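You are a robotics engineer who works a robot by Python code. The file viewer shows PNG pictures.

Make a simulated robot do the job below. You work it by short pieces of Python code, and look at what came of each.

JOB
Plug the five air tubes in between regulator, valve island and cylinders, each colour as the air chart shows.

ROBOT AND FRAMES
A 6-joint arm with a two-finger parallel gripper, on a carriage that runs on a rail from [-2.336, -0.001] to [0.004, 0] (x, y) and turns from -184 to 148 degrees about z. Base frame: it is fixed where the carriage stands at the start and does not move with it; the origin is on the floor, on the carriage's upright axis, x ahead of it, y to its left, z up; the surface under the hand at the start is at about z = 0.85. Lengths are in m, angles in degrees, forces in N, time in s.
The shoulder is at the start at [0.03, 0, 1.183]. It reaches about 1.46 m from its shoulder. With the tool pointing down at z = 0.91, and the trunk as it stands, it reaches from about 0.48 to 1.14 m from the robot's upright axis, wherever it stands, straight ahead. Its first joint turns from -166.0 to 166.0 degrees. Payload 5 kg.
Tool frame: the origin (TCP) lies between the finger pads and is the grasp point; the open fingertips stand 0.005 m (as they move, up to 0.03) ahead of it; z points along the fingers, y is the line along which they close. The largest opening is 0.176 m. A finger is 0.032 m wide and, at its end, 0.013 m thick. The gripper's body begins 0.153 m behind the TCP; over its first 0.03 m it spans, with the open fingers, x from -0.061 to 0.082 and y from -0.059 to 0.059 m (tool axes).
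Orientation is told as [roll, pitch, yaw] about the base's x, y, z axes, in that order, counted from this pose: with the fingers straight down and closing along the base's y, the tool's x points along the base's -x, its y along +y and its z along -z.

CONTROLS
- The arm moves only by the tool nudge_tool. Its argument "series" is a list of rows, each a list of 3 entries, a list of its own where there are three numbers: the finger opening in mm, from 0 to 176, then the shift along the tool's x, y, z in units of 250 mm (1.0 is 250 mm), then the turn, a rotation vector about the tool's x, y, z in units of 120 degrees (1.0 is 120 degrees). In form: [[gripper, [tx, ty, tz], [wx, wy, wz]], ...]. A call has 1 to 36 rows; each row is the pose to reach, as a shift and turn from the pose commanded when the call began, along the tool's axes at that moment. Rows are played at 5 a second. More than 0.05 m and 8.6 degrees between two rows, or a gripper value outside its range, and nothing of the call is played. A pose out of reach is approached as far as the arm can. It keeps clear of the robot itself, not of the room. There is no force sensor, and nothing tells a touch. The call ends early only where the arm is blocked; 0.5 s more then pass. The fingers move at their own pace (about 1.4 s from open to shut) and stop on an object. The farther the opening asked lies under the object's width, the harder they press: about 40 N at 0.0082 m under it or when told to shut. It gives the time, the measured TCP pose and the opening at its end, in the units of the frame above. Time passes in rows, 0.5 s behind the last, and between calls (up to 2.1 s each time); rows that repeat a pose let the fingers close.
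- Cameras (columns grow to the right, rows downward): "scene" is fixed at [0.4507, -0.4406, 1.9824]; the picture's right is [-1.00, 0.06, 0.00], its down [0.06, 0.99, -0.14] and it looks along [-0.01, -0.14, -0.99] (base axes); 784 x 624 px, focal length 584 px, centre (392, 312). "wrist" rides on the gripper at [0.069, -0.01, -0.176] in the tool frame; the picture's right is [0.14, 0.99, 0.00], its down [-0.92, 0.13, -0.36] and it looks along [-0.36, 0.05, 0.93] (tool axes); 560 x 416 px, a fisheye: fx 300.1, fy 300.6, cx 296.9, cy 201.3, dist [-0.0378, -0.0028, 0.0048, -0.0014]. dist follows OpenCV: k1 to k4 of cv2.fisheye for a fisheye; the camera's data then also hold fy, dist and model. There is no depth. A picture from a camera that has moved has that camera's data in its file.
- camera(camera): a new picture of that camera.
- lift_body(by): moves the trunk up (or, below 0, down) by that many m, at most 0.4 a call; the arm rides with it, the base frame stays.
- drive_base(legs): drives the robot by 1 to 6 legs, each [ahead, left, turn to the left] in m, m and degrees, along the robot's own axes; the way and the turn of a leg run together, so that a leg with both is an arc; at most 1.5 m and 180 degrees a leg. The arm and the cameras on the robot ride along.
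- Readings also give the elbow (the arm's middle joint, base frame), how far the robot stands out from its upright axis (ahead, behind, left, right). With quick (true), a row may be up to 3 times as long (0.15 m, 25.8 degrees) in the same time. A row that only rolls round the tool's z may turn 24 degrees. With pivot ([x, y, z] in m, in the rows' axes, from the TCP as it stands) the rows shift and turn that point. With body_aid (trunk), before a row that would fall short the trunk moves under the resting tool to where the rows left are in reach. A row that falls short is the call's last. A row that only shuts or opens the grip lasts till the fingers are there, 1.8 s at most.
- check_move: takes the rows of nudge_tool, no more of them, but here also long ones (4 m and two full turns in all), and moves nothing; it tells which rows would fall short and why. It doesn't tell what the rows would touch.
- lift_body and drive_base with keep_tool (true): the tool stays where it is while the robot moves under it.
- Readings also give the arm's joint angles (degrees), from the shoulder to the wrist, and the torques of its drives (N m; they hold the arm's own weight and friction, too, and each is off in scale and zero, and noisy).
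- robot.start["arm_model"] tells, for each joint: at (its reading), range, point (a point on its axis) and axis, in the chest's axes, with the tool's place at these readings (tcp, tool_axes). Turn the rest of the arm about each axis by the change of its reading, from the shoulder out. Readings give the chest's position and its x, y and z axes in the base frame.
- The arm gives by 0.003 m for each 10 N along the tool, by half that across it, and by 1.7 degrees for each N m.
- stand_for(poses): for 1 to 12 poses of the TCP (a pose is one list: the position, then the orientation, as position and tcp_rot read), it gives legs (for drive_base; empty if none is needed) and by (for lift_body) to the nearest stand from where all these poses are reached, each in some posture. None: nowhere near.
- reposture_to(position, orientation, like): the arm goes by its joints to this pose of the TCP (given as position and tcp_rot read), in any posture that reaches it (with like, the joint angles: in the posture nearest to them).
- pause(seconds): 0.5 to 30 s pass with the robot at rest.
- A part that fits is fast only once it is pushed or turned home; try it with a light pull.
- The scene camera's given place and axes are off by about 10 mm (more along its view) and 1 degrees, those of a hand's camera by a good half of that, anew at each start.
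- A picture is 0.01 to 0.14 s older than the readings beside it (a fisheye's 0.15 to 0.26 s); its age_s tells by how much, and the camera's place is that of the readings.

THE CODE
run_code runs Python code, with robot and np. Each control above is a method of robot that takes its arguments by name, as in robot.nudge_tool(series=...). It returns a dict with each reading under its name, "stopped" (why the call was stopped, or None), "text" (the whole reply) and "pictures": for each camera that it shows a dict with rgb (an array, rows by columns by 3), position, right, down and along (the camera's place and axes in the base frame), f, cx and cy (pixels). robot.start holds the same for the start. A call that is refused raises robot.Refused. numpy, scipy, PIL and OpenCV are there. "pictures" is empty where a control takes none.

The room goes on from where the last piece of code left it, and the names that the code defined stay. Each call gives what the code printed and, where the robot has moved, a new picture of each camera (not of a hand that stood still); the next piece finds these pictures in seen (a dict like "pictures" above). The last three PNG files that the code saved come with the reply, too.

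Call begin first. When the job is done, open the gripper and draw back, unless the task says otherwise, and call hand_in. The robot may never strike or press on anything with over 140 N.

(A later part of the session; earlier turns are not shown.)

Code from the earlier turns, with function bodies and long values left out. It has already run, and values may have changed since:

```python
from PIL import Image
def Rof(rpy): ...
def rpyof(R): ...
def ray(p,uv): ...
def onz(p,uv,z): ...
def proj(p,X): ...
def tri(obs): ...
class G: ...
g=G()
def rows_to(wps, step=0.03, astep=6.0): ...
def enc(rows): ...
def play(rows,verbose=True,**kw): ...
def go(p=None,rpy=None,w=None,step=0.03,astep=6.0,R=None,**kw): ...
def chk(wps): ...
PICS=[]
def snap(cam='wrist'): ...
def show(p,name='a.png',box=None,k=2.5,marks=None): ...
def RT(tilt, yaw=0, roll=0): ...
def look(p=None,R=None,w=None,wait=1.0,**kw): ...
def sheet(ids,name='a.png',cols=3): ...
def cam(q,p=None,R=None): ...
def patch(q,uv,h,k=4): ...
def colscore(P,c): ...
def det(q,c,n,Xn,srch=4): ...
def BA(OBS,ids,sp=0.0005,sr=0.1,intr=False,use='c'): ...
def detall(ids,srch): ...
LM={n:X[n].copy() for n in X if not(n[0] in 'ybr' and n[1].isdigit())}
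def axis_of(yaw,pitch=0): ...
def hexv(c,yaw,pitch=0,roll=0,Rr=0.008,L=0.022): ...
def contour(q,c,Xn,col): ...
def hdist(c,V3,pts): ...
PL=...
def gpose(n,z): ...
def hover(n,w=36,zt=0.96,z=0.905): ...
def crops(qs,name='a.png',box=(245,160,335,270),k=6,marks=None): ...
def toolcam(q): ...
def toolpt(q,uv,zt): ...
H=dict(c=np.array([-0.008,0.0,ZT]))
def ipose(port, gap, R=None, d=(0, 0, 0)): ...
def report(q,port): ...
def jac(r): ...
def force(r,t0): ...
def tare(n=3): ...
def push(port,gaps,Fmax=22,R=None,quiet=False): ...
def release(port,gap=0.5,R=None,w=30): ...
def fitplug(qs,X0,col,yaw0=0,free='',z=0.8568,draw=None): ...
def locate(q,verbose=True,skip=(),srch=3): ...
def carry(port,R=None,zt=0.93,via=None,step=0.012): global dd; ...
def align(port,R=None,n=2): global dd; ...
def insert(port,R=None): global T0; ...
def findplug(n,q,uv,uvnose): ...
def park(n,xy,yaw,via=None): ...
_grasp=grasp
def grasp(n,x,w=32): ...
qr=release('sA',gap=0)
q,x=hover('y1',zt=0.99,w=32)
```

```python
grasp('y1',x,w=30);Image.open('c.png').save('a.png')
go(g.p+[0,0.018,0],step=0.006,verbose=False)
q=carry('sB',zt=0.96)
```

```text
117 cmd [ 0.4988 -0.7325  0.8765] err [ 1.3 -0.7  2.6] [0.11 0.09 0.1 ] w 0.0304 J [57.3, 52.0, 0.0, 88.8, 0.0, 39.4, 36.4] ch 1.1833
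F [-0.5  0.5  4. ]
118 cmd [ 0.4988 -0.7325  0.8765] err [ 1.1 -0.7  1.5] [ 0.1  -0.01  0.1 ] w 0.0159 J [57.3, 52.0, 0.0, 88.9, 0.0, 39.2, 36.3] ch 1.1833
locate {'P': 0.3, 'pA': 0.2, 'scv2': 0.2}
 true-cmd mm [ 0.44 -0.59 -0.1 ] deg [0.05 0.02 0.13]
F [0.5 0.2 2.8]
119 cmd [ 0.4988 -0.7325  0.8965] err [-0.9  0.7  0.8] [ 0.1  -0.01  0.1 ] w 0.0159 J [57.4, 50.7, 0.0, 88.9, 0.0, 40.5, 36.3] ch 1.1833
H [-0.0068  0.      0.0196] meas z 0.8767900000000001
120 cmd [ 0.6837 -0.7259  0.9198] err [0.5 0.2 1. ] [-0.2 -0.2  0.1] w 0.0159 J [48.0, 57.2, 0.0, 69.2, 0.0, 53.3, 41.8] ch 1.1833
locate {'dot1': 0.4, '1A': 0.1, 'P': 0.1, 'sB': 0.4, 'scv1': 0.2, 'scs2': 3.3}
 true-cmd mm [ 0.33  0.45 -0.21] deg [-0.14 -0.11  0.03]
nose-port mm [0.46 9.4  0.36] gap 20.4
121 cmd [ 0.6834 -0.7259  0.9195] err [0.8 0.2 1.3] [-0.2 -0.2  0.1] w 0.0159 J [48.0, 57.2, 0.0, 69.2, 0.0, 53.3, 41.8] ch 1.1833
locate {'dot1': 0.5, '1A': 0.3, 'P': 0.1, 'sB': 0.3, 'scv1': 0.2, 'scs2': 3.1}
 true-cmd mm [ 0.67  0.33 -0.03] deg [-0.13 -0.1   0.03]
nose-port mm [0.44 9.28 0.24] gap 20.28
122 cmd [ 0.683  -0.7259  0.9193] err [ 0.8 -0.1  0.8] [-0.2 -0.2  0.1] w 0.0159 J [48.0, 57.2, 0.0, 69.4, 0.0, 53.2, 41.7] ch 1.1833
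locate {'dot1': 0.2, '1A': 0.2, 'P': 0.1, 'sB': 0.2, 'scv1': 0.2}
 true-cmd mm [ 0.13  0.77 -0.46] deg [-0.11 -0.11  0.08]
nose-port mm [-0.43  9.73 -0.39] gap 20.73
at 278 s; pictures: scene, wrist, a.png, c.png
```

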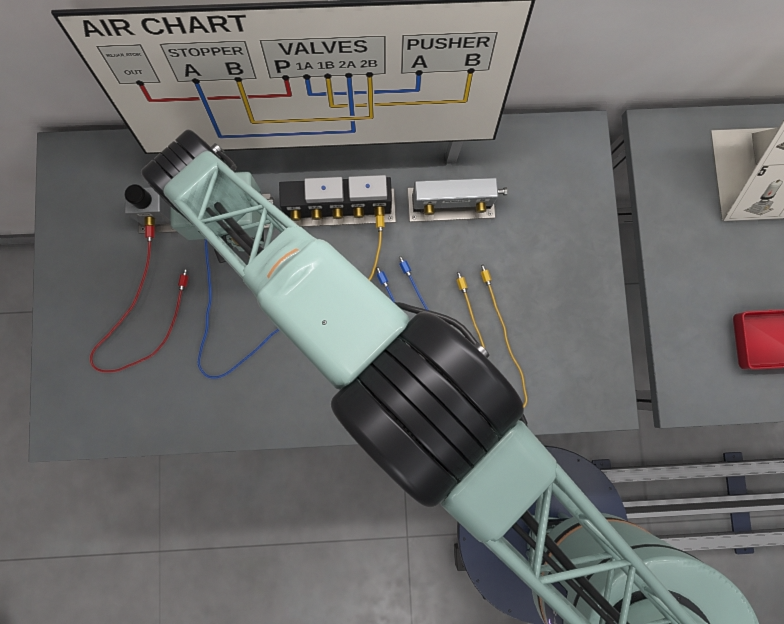

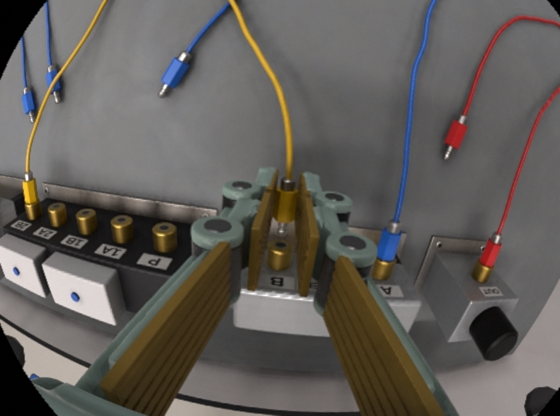

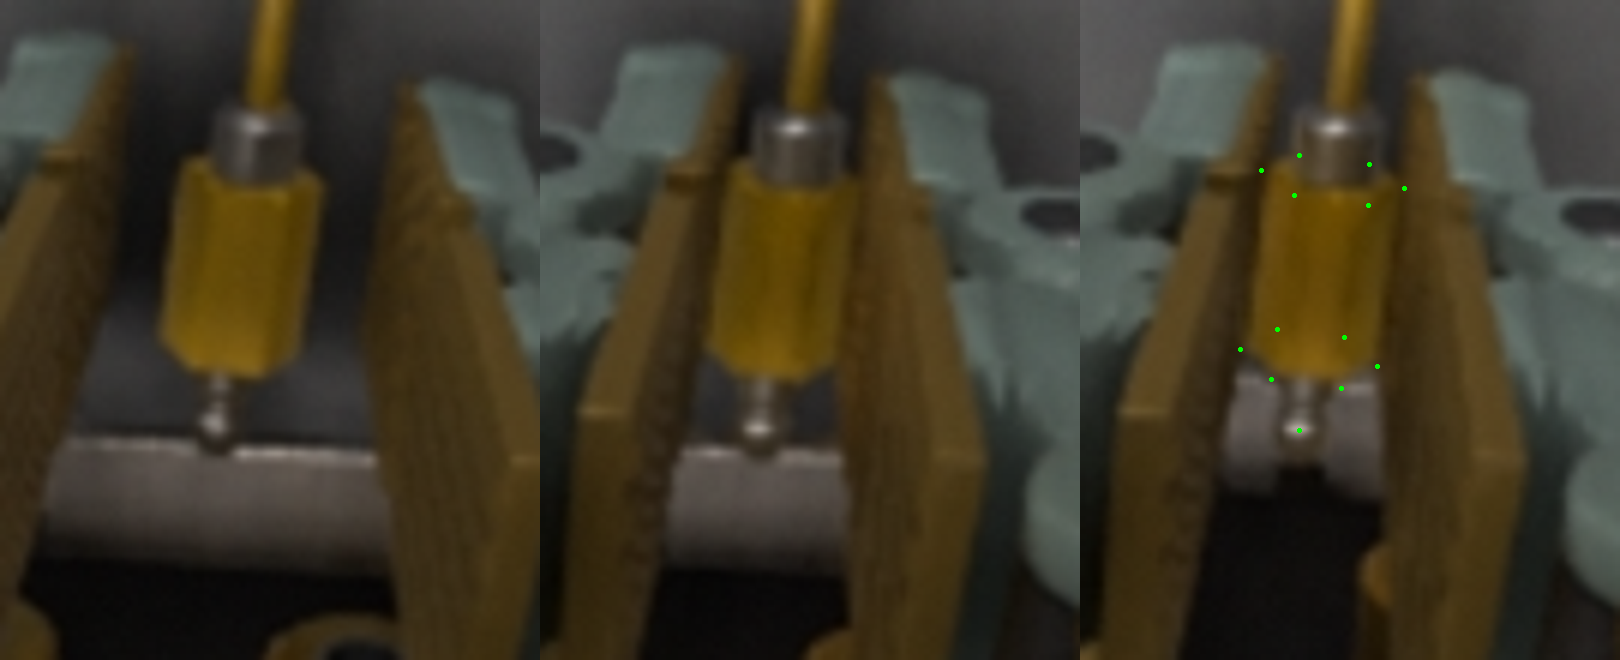

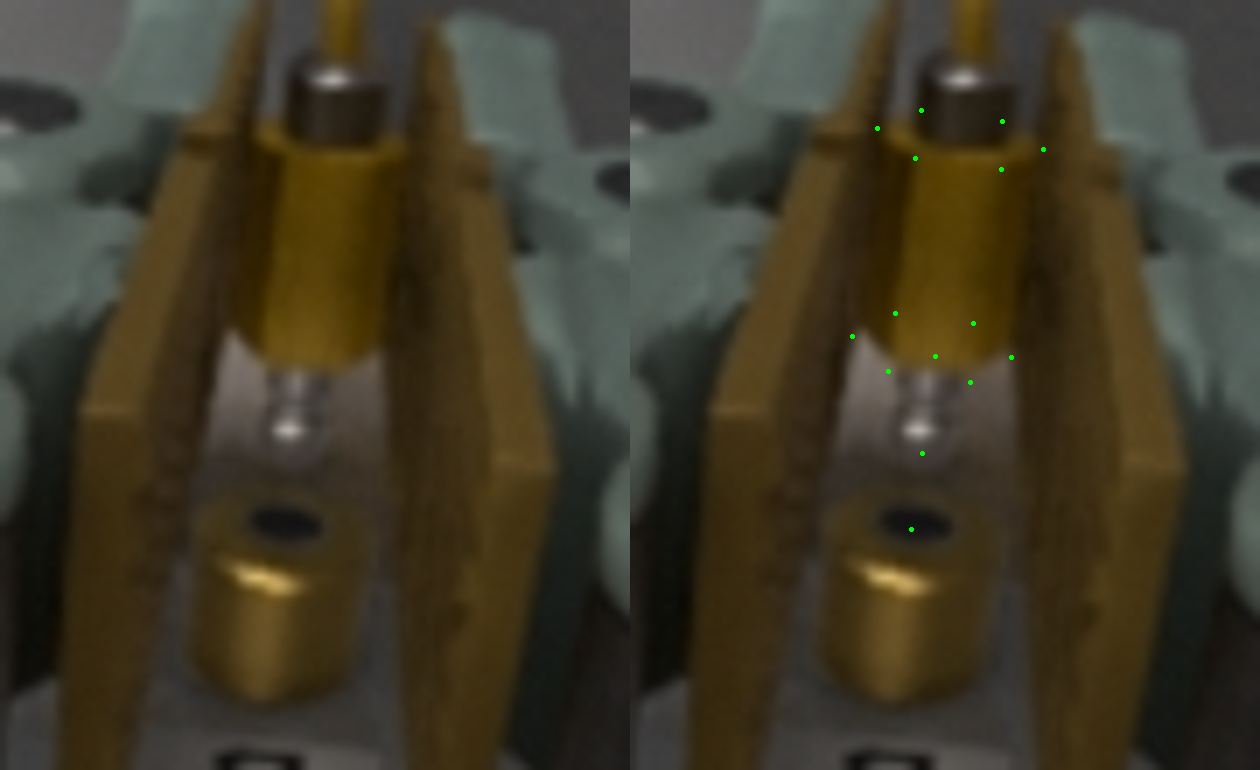

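```python
insert('sB')
```

```text
cmd 13.0 F [ 0.3  0.1 -0.5] w 0.0159 err [-0.5  0.3  0.1] nose-port mm [-0.17  1.82  0.01] gap 12.82
cmd 11.0 F [ 0.4  0.3 -0.1] w 0.0159 err [-0.3  0.5 -0.2] nose-port mm [-0.69  0.04 -0.47] gap 11.04
cmd 9.0 F [0.1 1.7 0.3] w 0.0159 err [-0.7  1.3 -1.1] nose-port mm [-0.76 -1.53 -0.54] gap 9.47
cmd 7.5 F [0.3 3.4 1.2] w 0.0159 err [0.8 1.5 0.3] nose-port mm [-0.22 -2.54  0.04] gap 8.46
cmd 6.0 F [ 0.4  3.2 -0.2] w 0.0159 err [-1.1  0.2  0.4] nose-port mm [-0.88 -4.98 -0.43] gap 6.02
cmd 4.0 F [0.3 5.7 1.4] w 0.0159 err [-0.2  1.1  0.1] nose-port mm [-0.51 -6.35 -0.09] gap 4.65
cmd 2.0 F [-1.8  7.7  1.7] w 0.0159 err [-0.1  1.4  1.2] nose-port mm [-0.6  -7.21  0.06] gap 3.79
cmd 0.0 F [-0.  10.7  1.3] w 0.0159 err [0.3 4.3 1.2] nose-port mm [ 0.02 -6.55  0.72] gap 4.45
cmd -1.5 F [0.1 8.6 0.8] w 0.0159 err [ 0.8  3.4 -0.1] nose-port mm [-0.34 -9.4  -0.04] gap 1.6
cmd -3.0 F [0.5 9.6 1. ] w 0.0159 err [-0.3  3.4  0.1] nose-port mm [ -0.44 -11.04   0.1 ] gap -0.04
cmd -4.5 F [ 0.7 12.   1.4] w 0.0159 err [-0.2  2.8 -0.1] nose-port mm [ -0.62 -12.16  -0.38] gap -1.16
cmd -6.0 F [ 0.2 15.7  2.5] w 0.0159 err [-0.2  4.3 -0. ] nose-port mm [ -0.21 -11.48   0.11] gap -0.48
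cmd -7.0 F [ 0.1 18.7  2.3] w 0.0159 err [-0.2  5.2 -0. ] nose-port mm [ -0.24 -11.54   0.18] gap -0.54
cmd -8.0 F [ 0.1 21.3  3.2] w 0.0159 err [-0.2  6.2 -0. ] nose-port mm [ -0.25 -11.55   0.18] gap -0.55
pull
cmd -3.0 F [-0.3  9.4  1. ] w 0.0159 err [-0.2  1.3 -0.1] nose-port mm [ -0.23 -11.58   0.12] gap -0.58
cmd 0.5 F [ 0.5 -2.  -0.7] w 0.0159 err [-0.2 -2.  -0.3] nose-port mm [ -0.28 -11.43   0.1 ] gap -0.43
cmd 2.0 F [ 0.1 -5.4 -1.3] w 0.0159 err [-0.2 -3.4 -0.3] nose-port mm [ -0.96 -12.15  -0.34] gap -1.15
cmd 3.0 F [ 0.4 -8.2 -1.8] w 0.0159 err [-0.3 -4.3 -0.4] nose-port mm [ -0.49 -11.66   0.01] gap -0.66
at 298 s; pictures: scene, wrist, c.png
```

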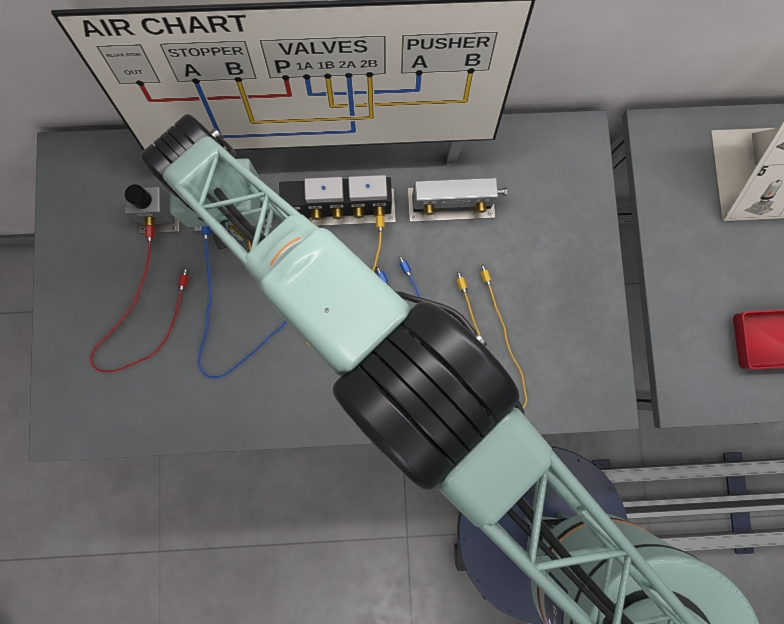

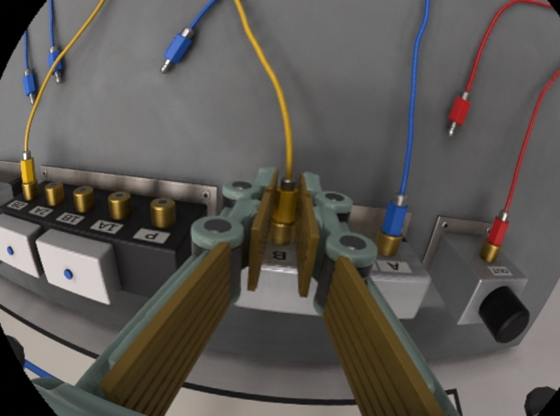

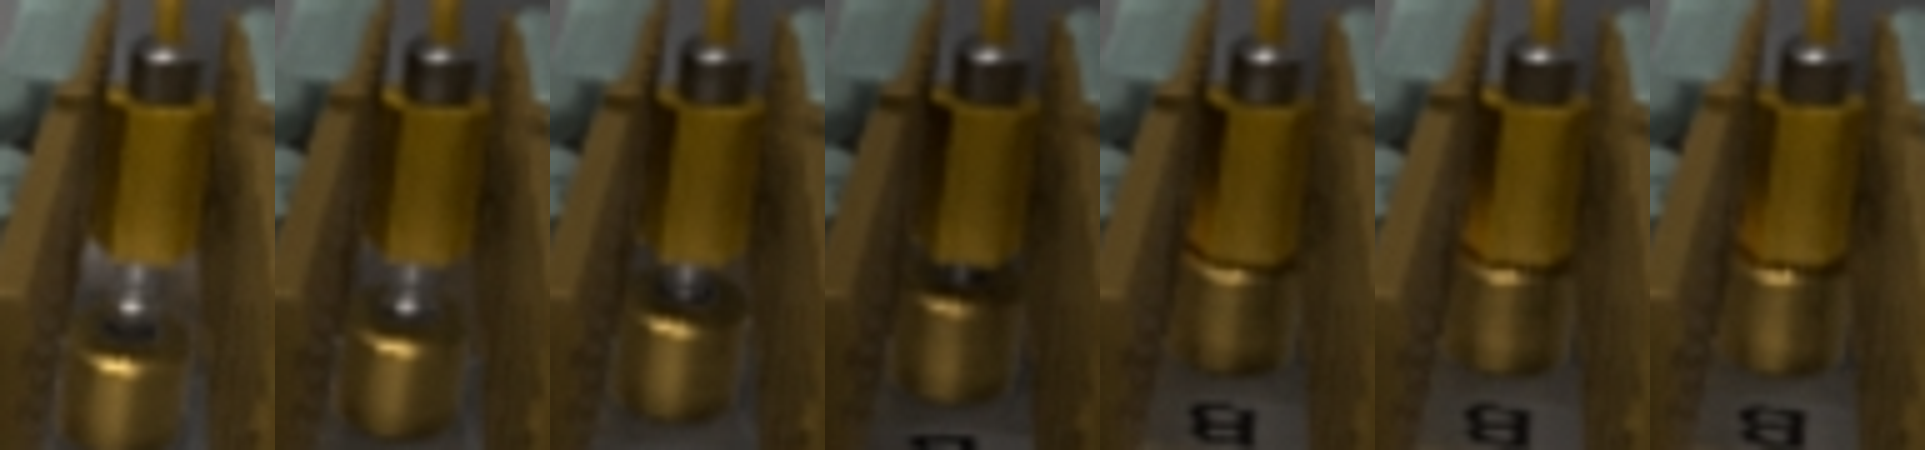

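```python
LM.pop('sB');LM.pop('scs2')
qr=release('sB',gap=-0.3);show(qr,'c.png',box=(200,140,380,300),k=4)
findplug('b2',PICS[116],(403,86),(389,108))
q,x=hover('b2',zt=0.99,w=32)
```

```text
141 cmd [ 0.6834 -0.7462  0.9496] err [0.8 0.3 0.9] [ 0.1  0.1 -0.1] w 0.0304 J [48.8, 57.2, 0.0, 64.9, 0.1, 57.9, 41.1] ch 1.1845
b2 [ 0.5794 -0.6486  0.8568] -26.6126415505763 -> (0.5799788659975109, -0.6475501764259243, -28.14892801397017) 1.3174670970949802
142 cmd [ 0.5833 -0.6414  0.905 ] err [ 1.  -0.1  1.2] [-0.22  0.01  0.15] w 0.0317 J [49.2, 48.7, 0.0, 92.6, -0.1, 38.6, 68.9] ch 1.1845
b2 was (0.5799788659975109, -0.6475501764259243, -28.14892801397017) fit [ 580.7882 -648.8936  856.7999  -28.2448] 0.33232065353559903
at 307 s; pictures: scene, wrist, c.png, b.png, a.png
```

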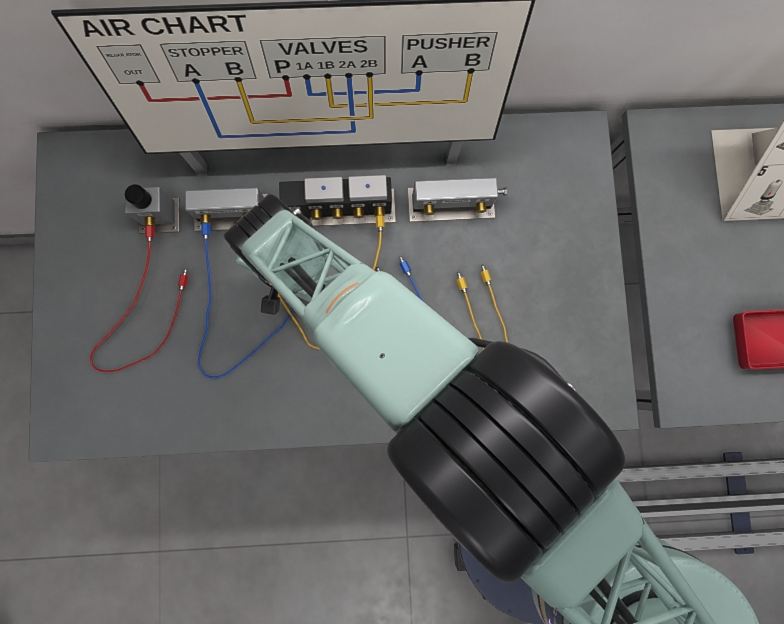

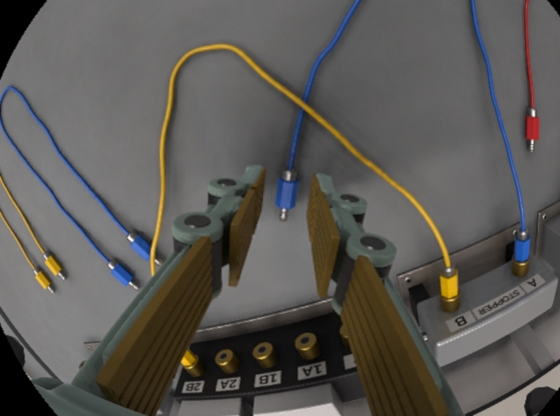

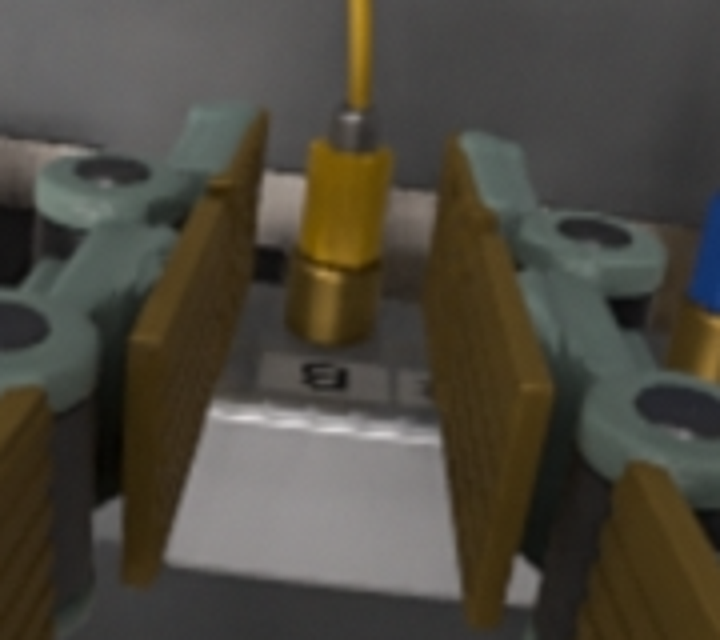

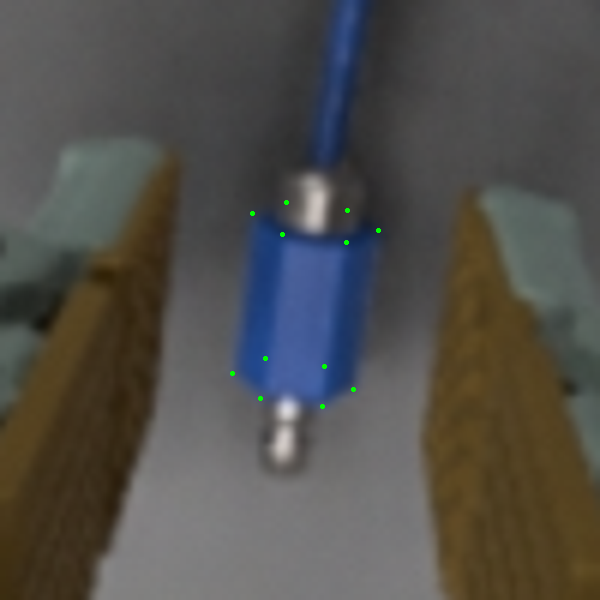

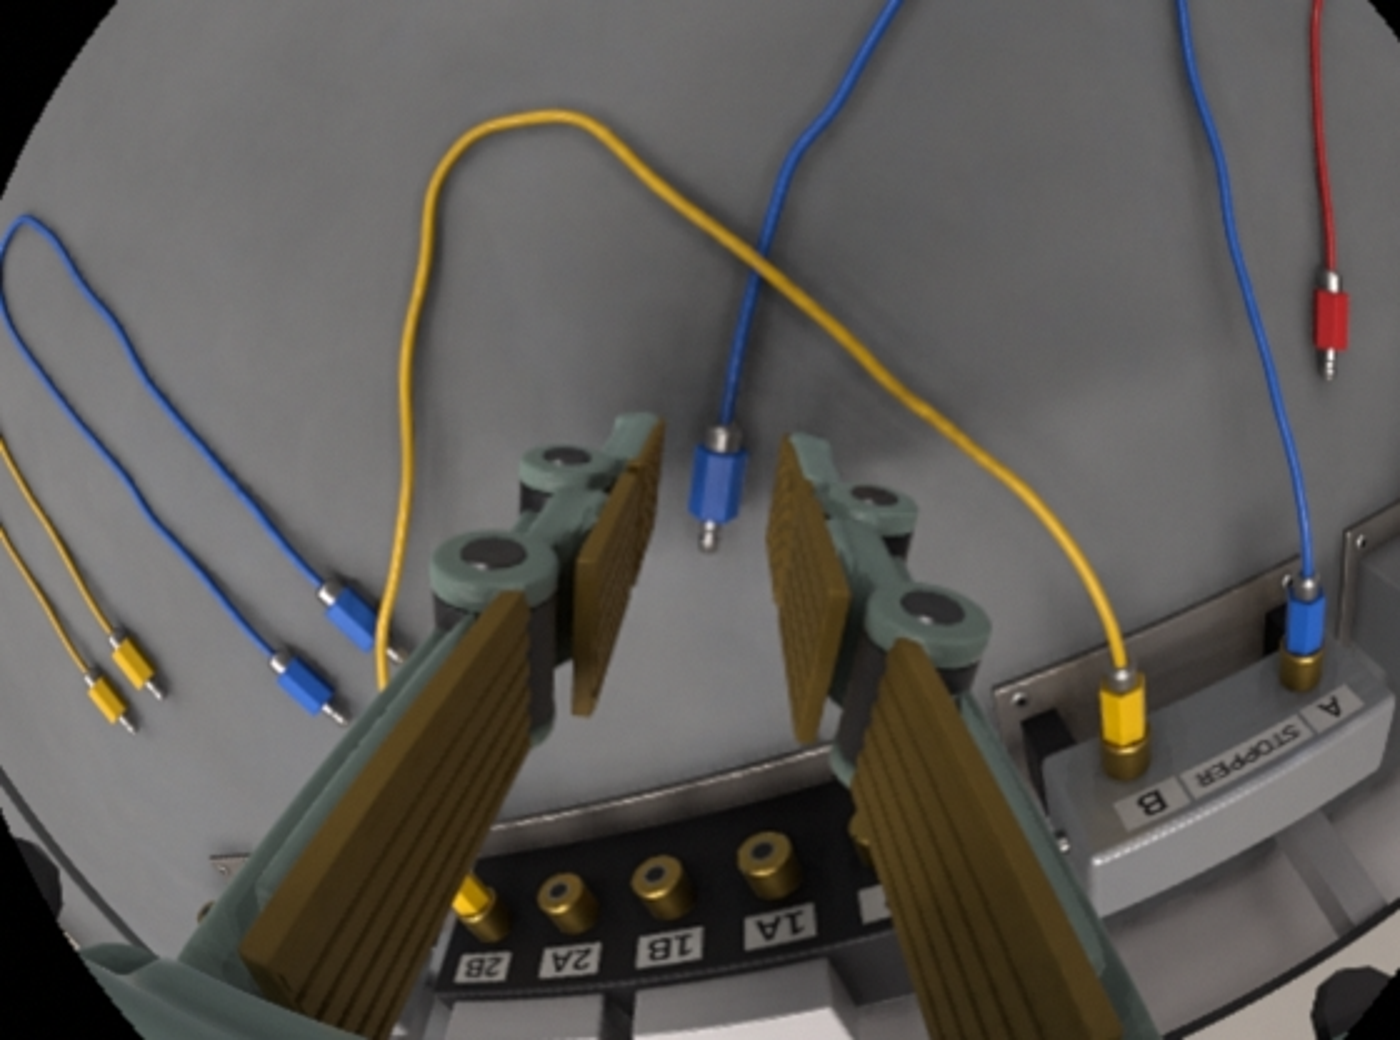

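```python
grasp('b2',x,w=30);Image.open('c.png').save('a.png')
q=carry('2A',zt=0.90,via=[[0.53,-0.70,0.905]],step=0.008)
```

```text
143 cmd [ 0.5841 -0.6427  0.8765] err [0.2 0.4 3.2] [-0.04  0.14  0.04] w 0.0298 J [49.2, 50.6, 0.0, 92.5, 0.0, 36.9, 69.1] ch 1.1845
F [-0.2  0.2  2.2]
144 cmd [ 0.5841 -0.6427  0.8765] err [1.6 0.6 1.8] [-0.04  0.14  0.04] w 0.0158 J [49.2, 50.6, 0.0, 92.5, 0.0, 36.9, 69.1] ch 1.1845
locate {'2A': 0.1, '1B': 0.2, '1A': 0.2}
 true-cmd mm [0.62 0.04 0.06] deg [-0.01  0.06  0.03]
F [ 0.3 -0.2  2.4]
145 cmd [ 0.5841 -0.6427  0.8965] err [-0.2 -0.9  1. ] [-0.04  0.14  0.04] w 0.0158 J [49.2, 49.4, 0.0, 92.3, 0.0, 38.3, 69.0] ch 1.1845
H [-0.0068  0.      0.0198] meas z 0.87709
146 cmd [ 0.4738 -0.7269  0.9194] err [ 0.8 -0.7  1.3] [-0.2 -0.  -0.1] w 0.0158 J [58.5, 48.0, 0.0, 91.7, -0.2, 40.1, 31.7] ch 1.1845
locate {'dot2': 0.3, '2A': 0.6, 'P': 0.5, 'pA': 0.3, 'scv2': 0.3}
 true-cmd mm [ 0.42 -0.53 -0.37] deg [-0.11  0.06 -0.14]
nose-port mm [0.4  8.43 0.18] gap 19.43
147 cmd [ 0.4735 -0.7269  0.9193] err [ 1.1 -0.7  1.4] [-0.2 -0.  -0.1] w 0.0158 J [58.5, 48.0, 0.0, 91.7, -0.2, 40.1, 31.7] ch 1.1845
locate {'dot2': 0.3, '2A': 0.5, 'P': 0.4, 'pA': 0.3, 'scv2': 0.3}
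 true-cmd mm [ 0.75 -0.54 -0.23] deg [-0.11  0.05 -0.15]
nose-port mm [0.42 8.43 0.18] gap 19.43
148 cmd [ 0.4731 -0.7269  0.9191] err [0.3 0.8 2.3] [-0.2 -0.  -0.1] w 0.0158 J [58.5, 48.0, 0.0, 91.8, -0.2, 40.0, 31.6] ch 1.1845
locate {'dot2': 0.2, '2A': 0.6, 'P': 0.6, 'pA': 0.3, 'scv2': 0.4}
 true-cmd mm [ 0.13 -0.42  0.04] deg [-0.11  0.05 -0.16]
nose-port mm [-0.54  8.54  0.31] gap 19.54
at 322 s; pictures: scene, wrist, a.png, c.png
```

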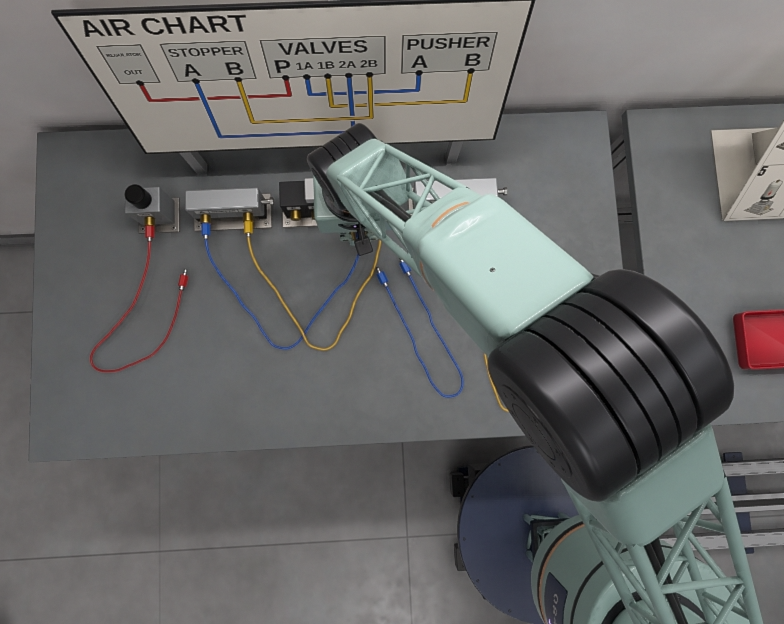

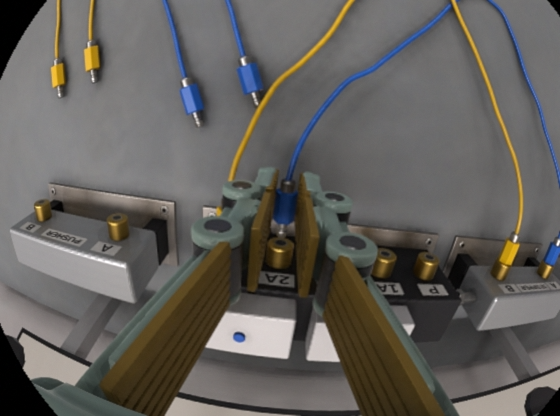

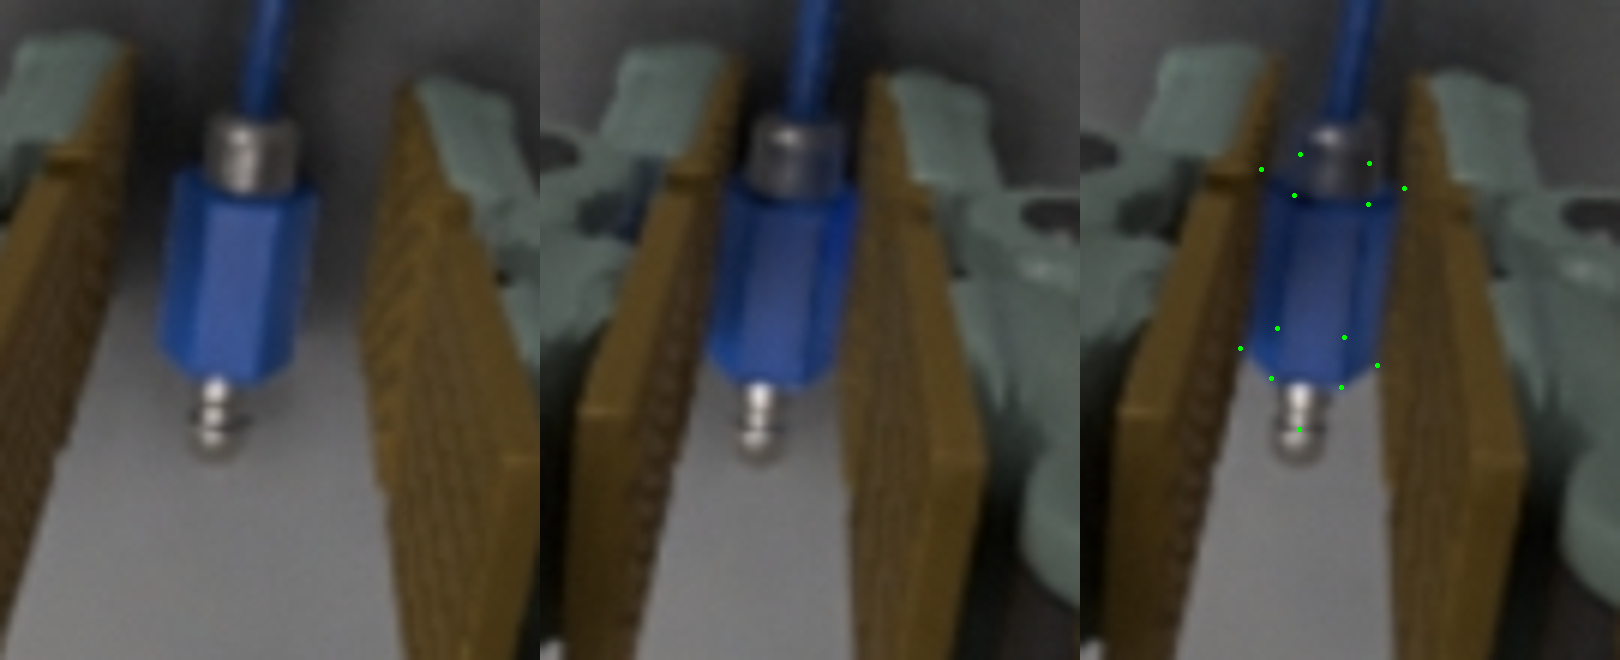

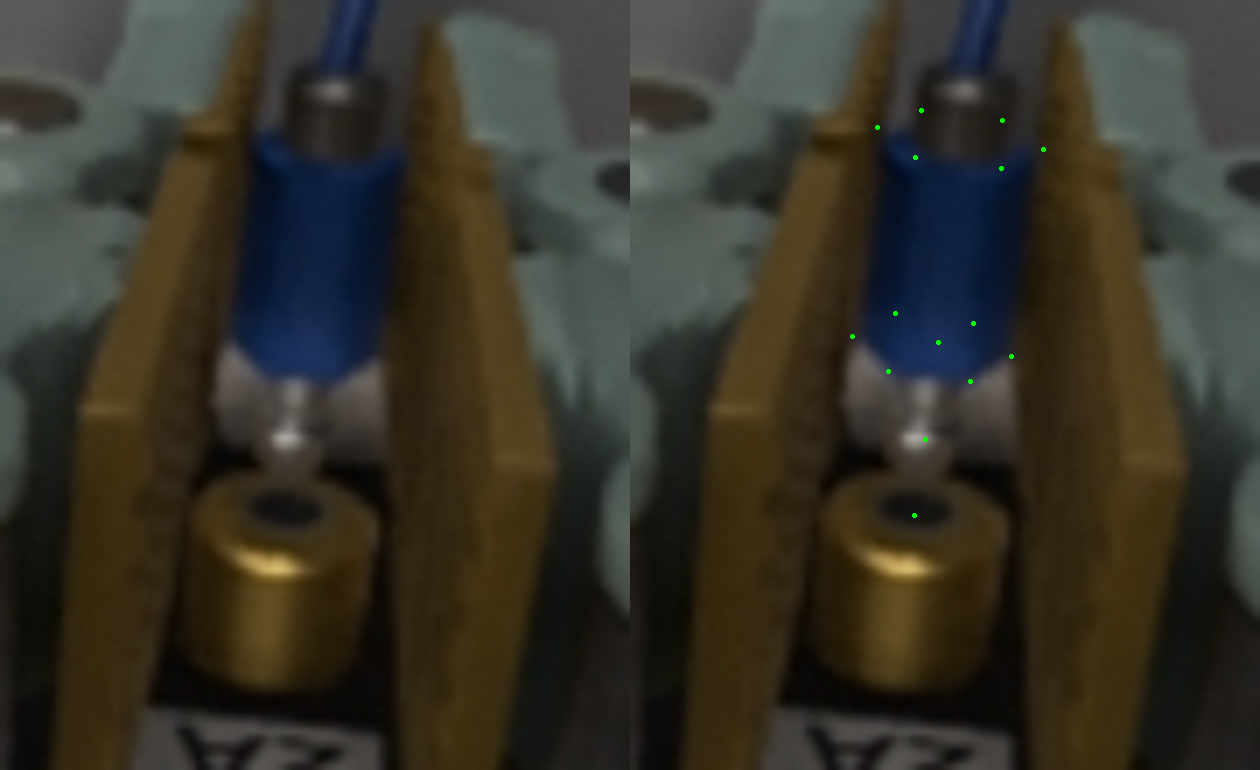

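```python
insert('2A')
```

```text
cmd 13.0 F [0.9 1.9 0.5] w 0.0158 err [-0.4 -0.2  0.9] nose-port mm [-0.51  1.7  -0.13] gap 12.7
cmd 11.0 F [0.7 2.5 1.3] w 0.0158 err [-0.2 -0.1  1. ] nose-port mm [-0.14 -0.42  0.47] gap 10.58
cmd 9.0 F [0.6 3.  2. ] w 0.0158 err [ 0.3 -0.7  2.1] nose-port mm [-0.13 -2.64  0.65] gap 8.36
cmd 7.5 F [0.7 3.8 1.5] w 0.0158 err [-1.4  0.2  1.3] nose-port mm [-0.21 -3.47  0.47] gap 7.53
cmd 6.0 F [0.5 6.  1.8] w 0.0158 err [1.1 1.2 0.3] nose-port mm [-0.09 -4.2   0.24] gap 6.8
cmd 4.0 F [0.7 8.3 4.3] w 0.0158 err [0.3 2.1 1.8] nose-port mm [-0.08 -4.66  0.59] gap 6.34
cmd 2.0 F [ 1.9 10.1  2.4] w 0.0158 err [0.2 4.1 1. ] nose-port mm [-0.08 -5.19  0.62] gap 5.81
cmd 0.0 F [-0.6  8.5  3.3] w 0.0158 err [0.6 2.7 1. ] nose-port mm [-0.07 -8.71  0.66] gap 2.29
cmd -1.5 F [ 1.3 10.1  1.2] w 0.0158 err [0.7 2.1 2. ] nose-port mm [-0.24 -9.75  0.8 ] gap 1.25
cmd -3.0 F [ 1.5 13.5  1.4] w 0.0158 err [0.6 3.5 2.1] nose-port mm [-0.02 -9.72  0.76] gap 1.28
cmd -4.5 F [-0.7 19.7  1.1] w 0.0158 err [0.7 4.9 2.2] nose-port mm [-0.36 -9.69  0.55] gap 1.31
cmd -6.0 F [ 2.  22.6  1.7] w 0.0158 err [0.7 6.4 2.2] nose-port mm [-0.3  -9.66  0.67] gap 1.34
pull
cmd -3.0 F [ 1.9 13.8  1.1] w 0.0158 err [0.6 3.4 2.2] nose-port mm [-0.04 -9.7   0.75] gap 1.3
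cmd 0.5 F [1.1 3.8 1.1] w 0.0158 err [0.6 0.1 2. ] nose-port mm [-0.08 -9.87  0.6 ] gap 1.13
cmd 2.0 F [0.3 0.8 1.2] w 0.0158 err [ 0.6 -1.4  1.9] nose-port mm [-0.11 -9.83  0.68] gap 1.17
cmd 3.0 F [-0.3 -2.6  1.4] w 0.0158 err [ 0.6 -2.3  1.9] nose-port mm [-0.08 -9.89  0.55] gap 1.11
at 340 s; pictures: scene, wrist, c.png
```

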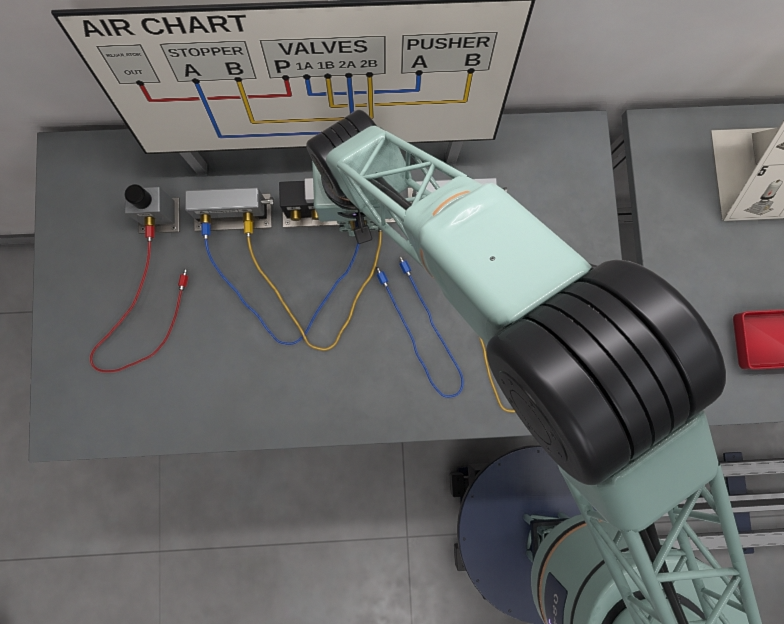

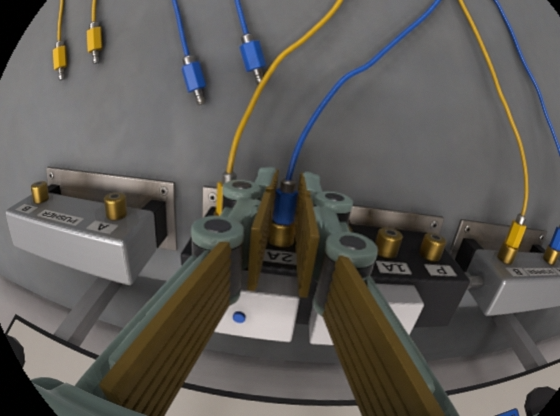

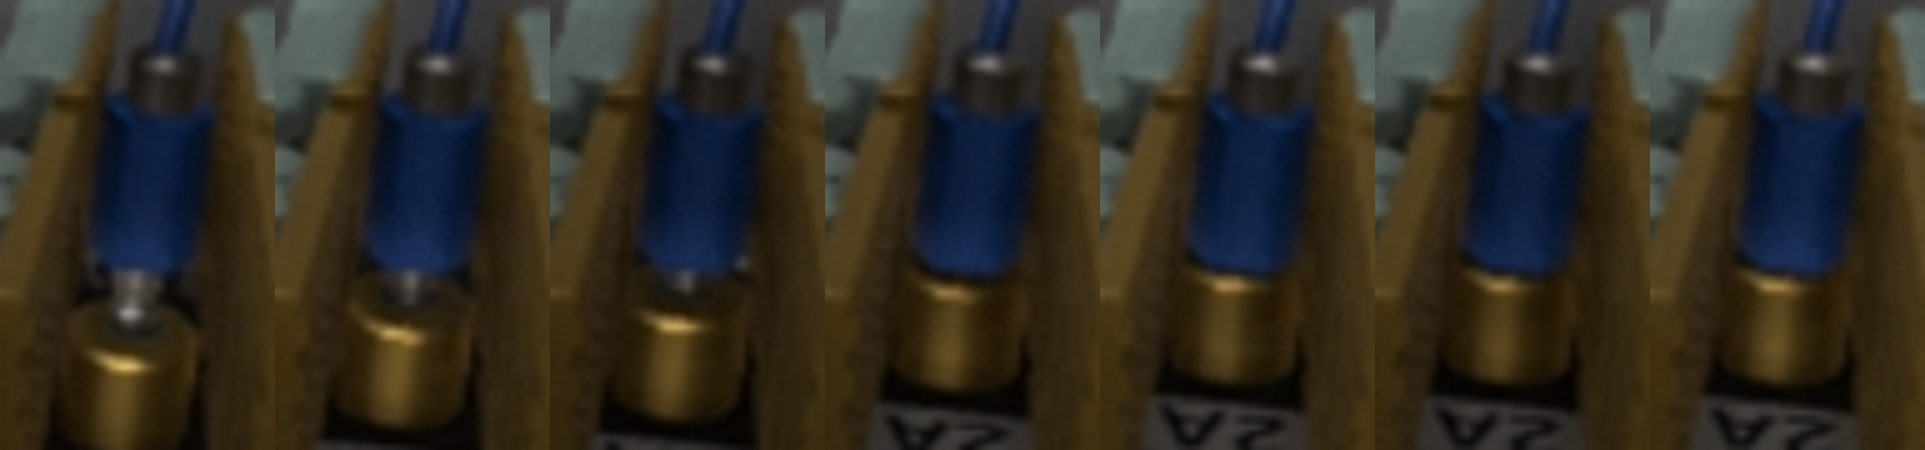

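```python
push('2A',[4,5],Fmax=99)
LM.pop('2A')
qr=release('2A',gap=1.8,w=28);show(qr,'c.png',box=(200,140,380,300),k=4)
q,x=hover('r2',zt=0.99,w=32)
```

```text
cmd 4.0 F [-0.4 -5.4  1.1] w 0.0158 err [ 0.7 -3.2  1.8] nose-port mm [-0.12 -9.92  0.45] gap 1.08
cmd 5.0 F [-1.2 -8.2  1.3] w 0.0158 err [ 0.7 -4.1  1.7] nose-port mm [-0.1  -9.97  0.38] gap 1.03
167 cmd [ 0.4736 -0.7451  0.9489] err [0.3 0.2 0.6] [-0.1  0.1 -0.3] w 0.0284 J [59.1, 47.3, 0.0, 88.6, -0.3, 44.0, 31.1] ch 1.183
168 cmd [ 0.8238 -0.6582  0.905 ] err [0.4 0.  1. ] [ 0.   0.  -0.1] w 0.0325 J [39.6, 63.3, 0.0, 56.5, 0.0, 60.0, 65.5] ch 1.183
r2 was (0.822, -0.665, -15) fit [ 820.0892 -664.4322  856.7999  -13.1851] 0.30010501851647386
at 352 s; pictures: scene, wrist, c.png, b.png, a.png
```

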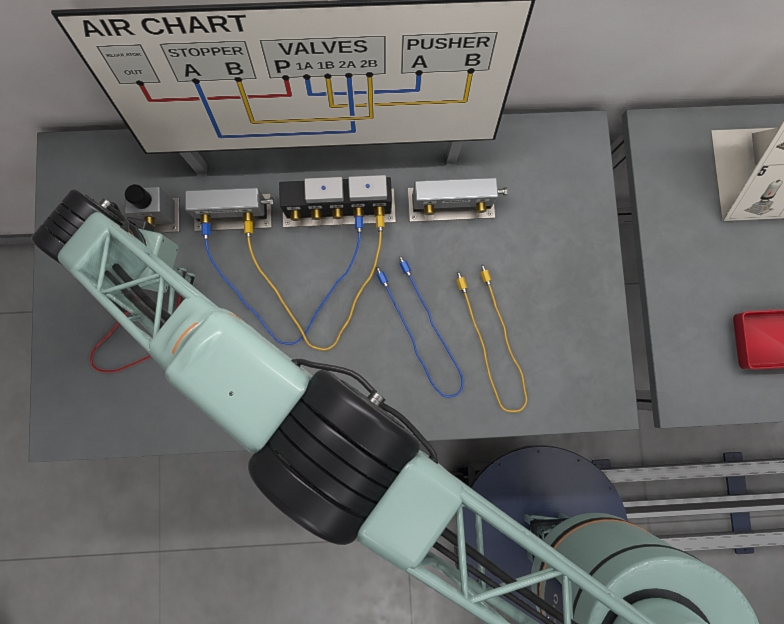

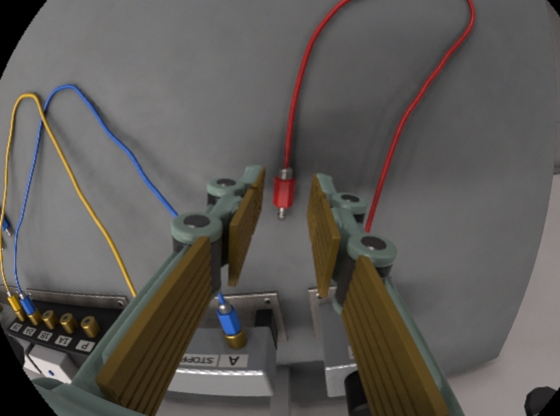

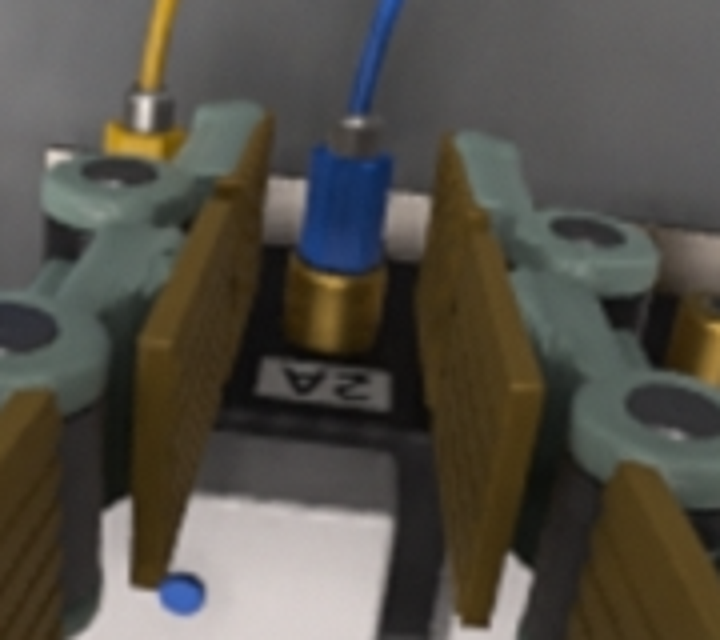

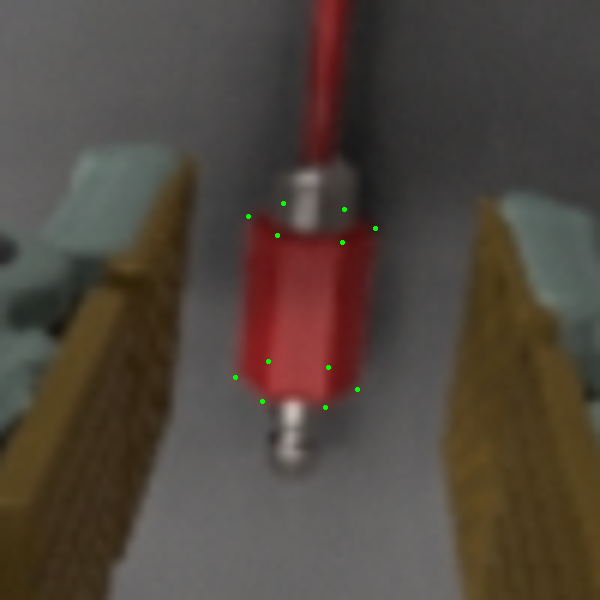

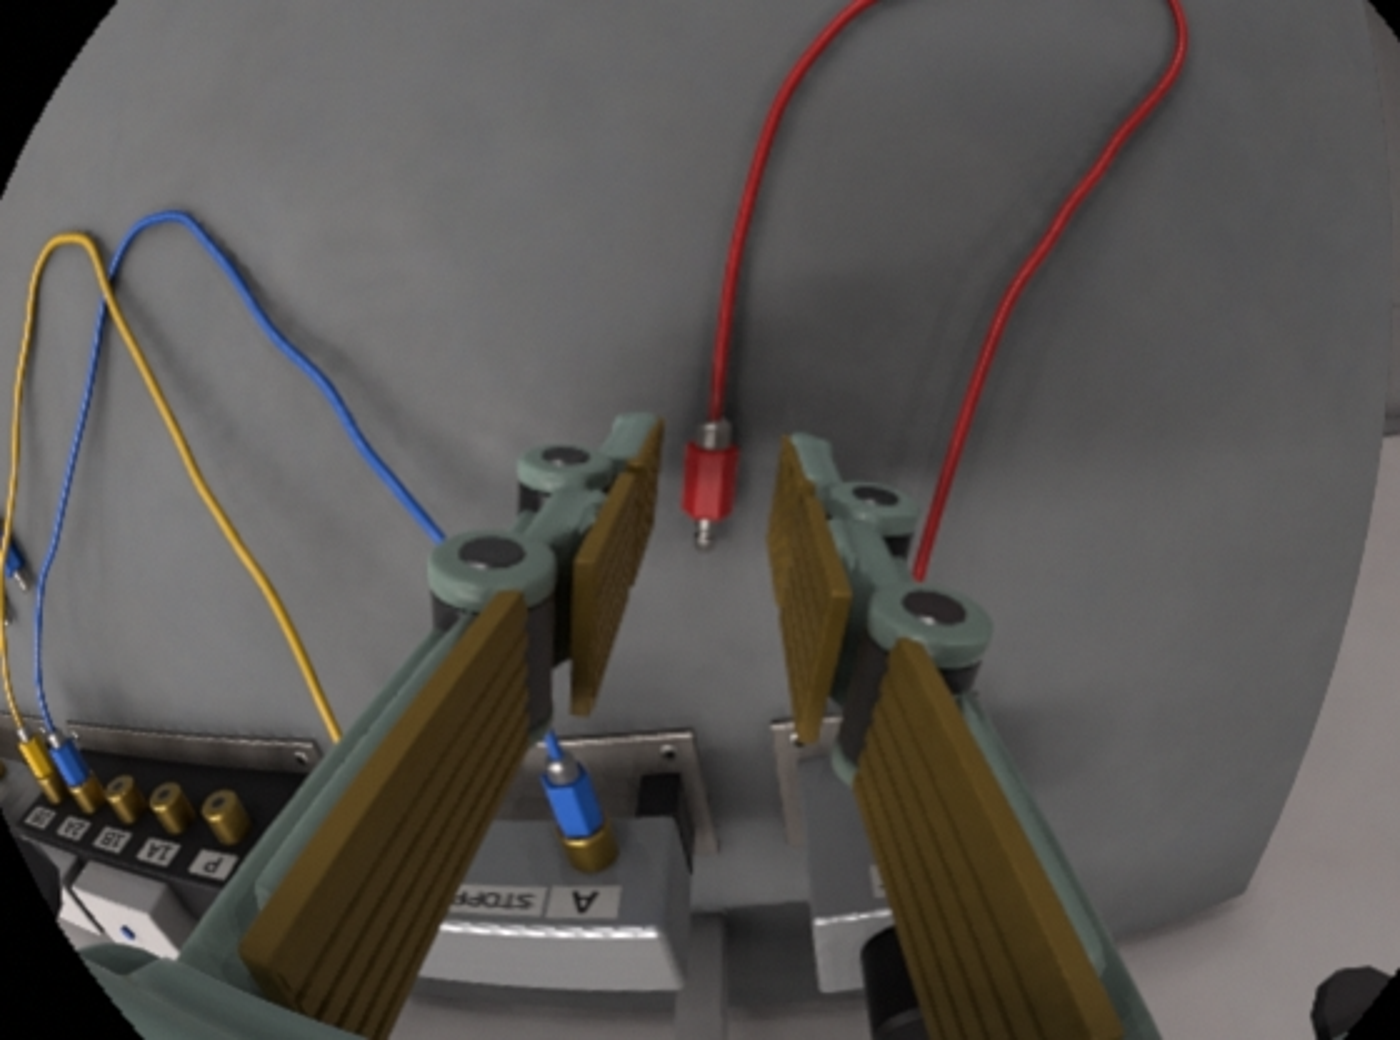

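```python
grasp('r2',x,w=30);Image.open('c.png').save('a.png')
q=carry('P',zt=0.97,via=[[0.64,-0.67,0.97]],step=0.012)
```

```text
169 cmd [ 0.8217 -0.6576  0.8765] err [0.6 0.6 3.2] [ 0.    0.   -0.21] w 0.0293 J [39.7, 64.6, 0.0, 57.2, 0.0, 58.2, 63.7] ch 1.183
F [-0.  -0.1  2.4]
170 cmd [ 0.8217 -0.6576  0.8765] err [-0.6  0.   2.9] [ 0.    0.   -0.21] w 0.0162 J [39.7, 64.6, 0.0, 57.2, 0.0, 58.2, 63.7] ch 1.183
locate {'1A': 0.1, 'P': 0.1, 'scv2': 0.3}
 true-cmd mm [-0.3   0.13  0.33] deg [ 0.01 -0.04 -0.12]
F [ 0.   0.1 -0.2]
171 cmd [ 0.8217 -0.6576  0.8965] err [ 1.3 -0.5  1.4] [ 0.    0.   -0.21] w 0.0162 J [39.7, 63.7, 0.0, 56.8, 0.0, 59.5, 63.7] ch 1.183
H [-0.0068  0.      0.02  ] meas z 0.87819
172 cmd [ 0.5936 -0.7265  0.9199] err [1.7 0.5 2. ] [ 0.   0.  -0.3] w 0.0162 J [52.1, 52.7, 0.0, 80.0, 0.0, 47.3, 37.8] ch 1.183
locate {'dot2': 0.3, '1B': 0.6, 'P': 0.2, 'scv1': 0.2}
 true-cmd mm [1.04 0.48 0.09] deg [ 0.01  0.04 -0.1 ]
nose-port mm [1.05 9.48 0.59] gap 20.48
173 cmd [ 0.5928 -0.7265  0.9194] err [1.  0.3 1.9] [ 0.   0.  -0.3] w 0.0162 J [52.2, 52.7, 0.0, 80.2, 0.0, 47.2, 37.8] ch 1.183
locate {'dot2': 0.3, '1B': 0.6, 'P': 0.2, 'scv1': 0.2}
 true-cmd mm [0.48 0.59 0.38] deg [ 0.01  0.05 -0.13]
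nose-port mm [-0.37  9.59  0.41] gap 20.59
174 cmd [ 0.5931 -0.7265  0.9191] err [0.7 0.3 2.2] [ 0.   0.  -0.3] w 0.0162 J [52.2, 52.7, 0.0, 80.2, 0.0, 47.2, 37.8] ch 1.183
locate {'dot2': 0.3, '1B': 0.5, 'P': 0.1, 'scv1': 0.2}
 true-cmd mm [0.29 0.61 0.69] deg [ 0.    0.06 -0.13]
nose-port mm [-0.26  9.61  0.39] gap 20.61
at 372 s; pictures: scene, wrist, a.png, c.png
```

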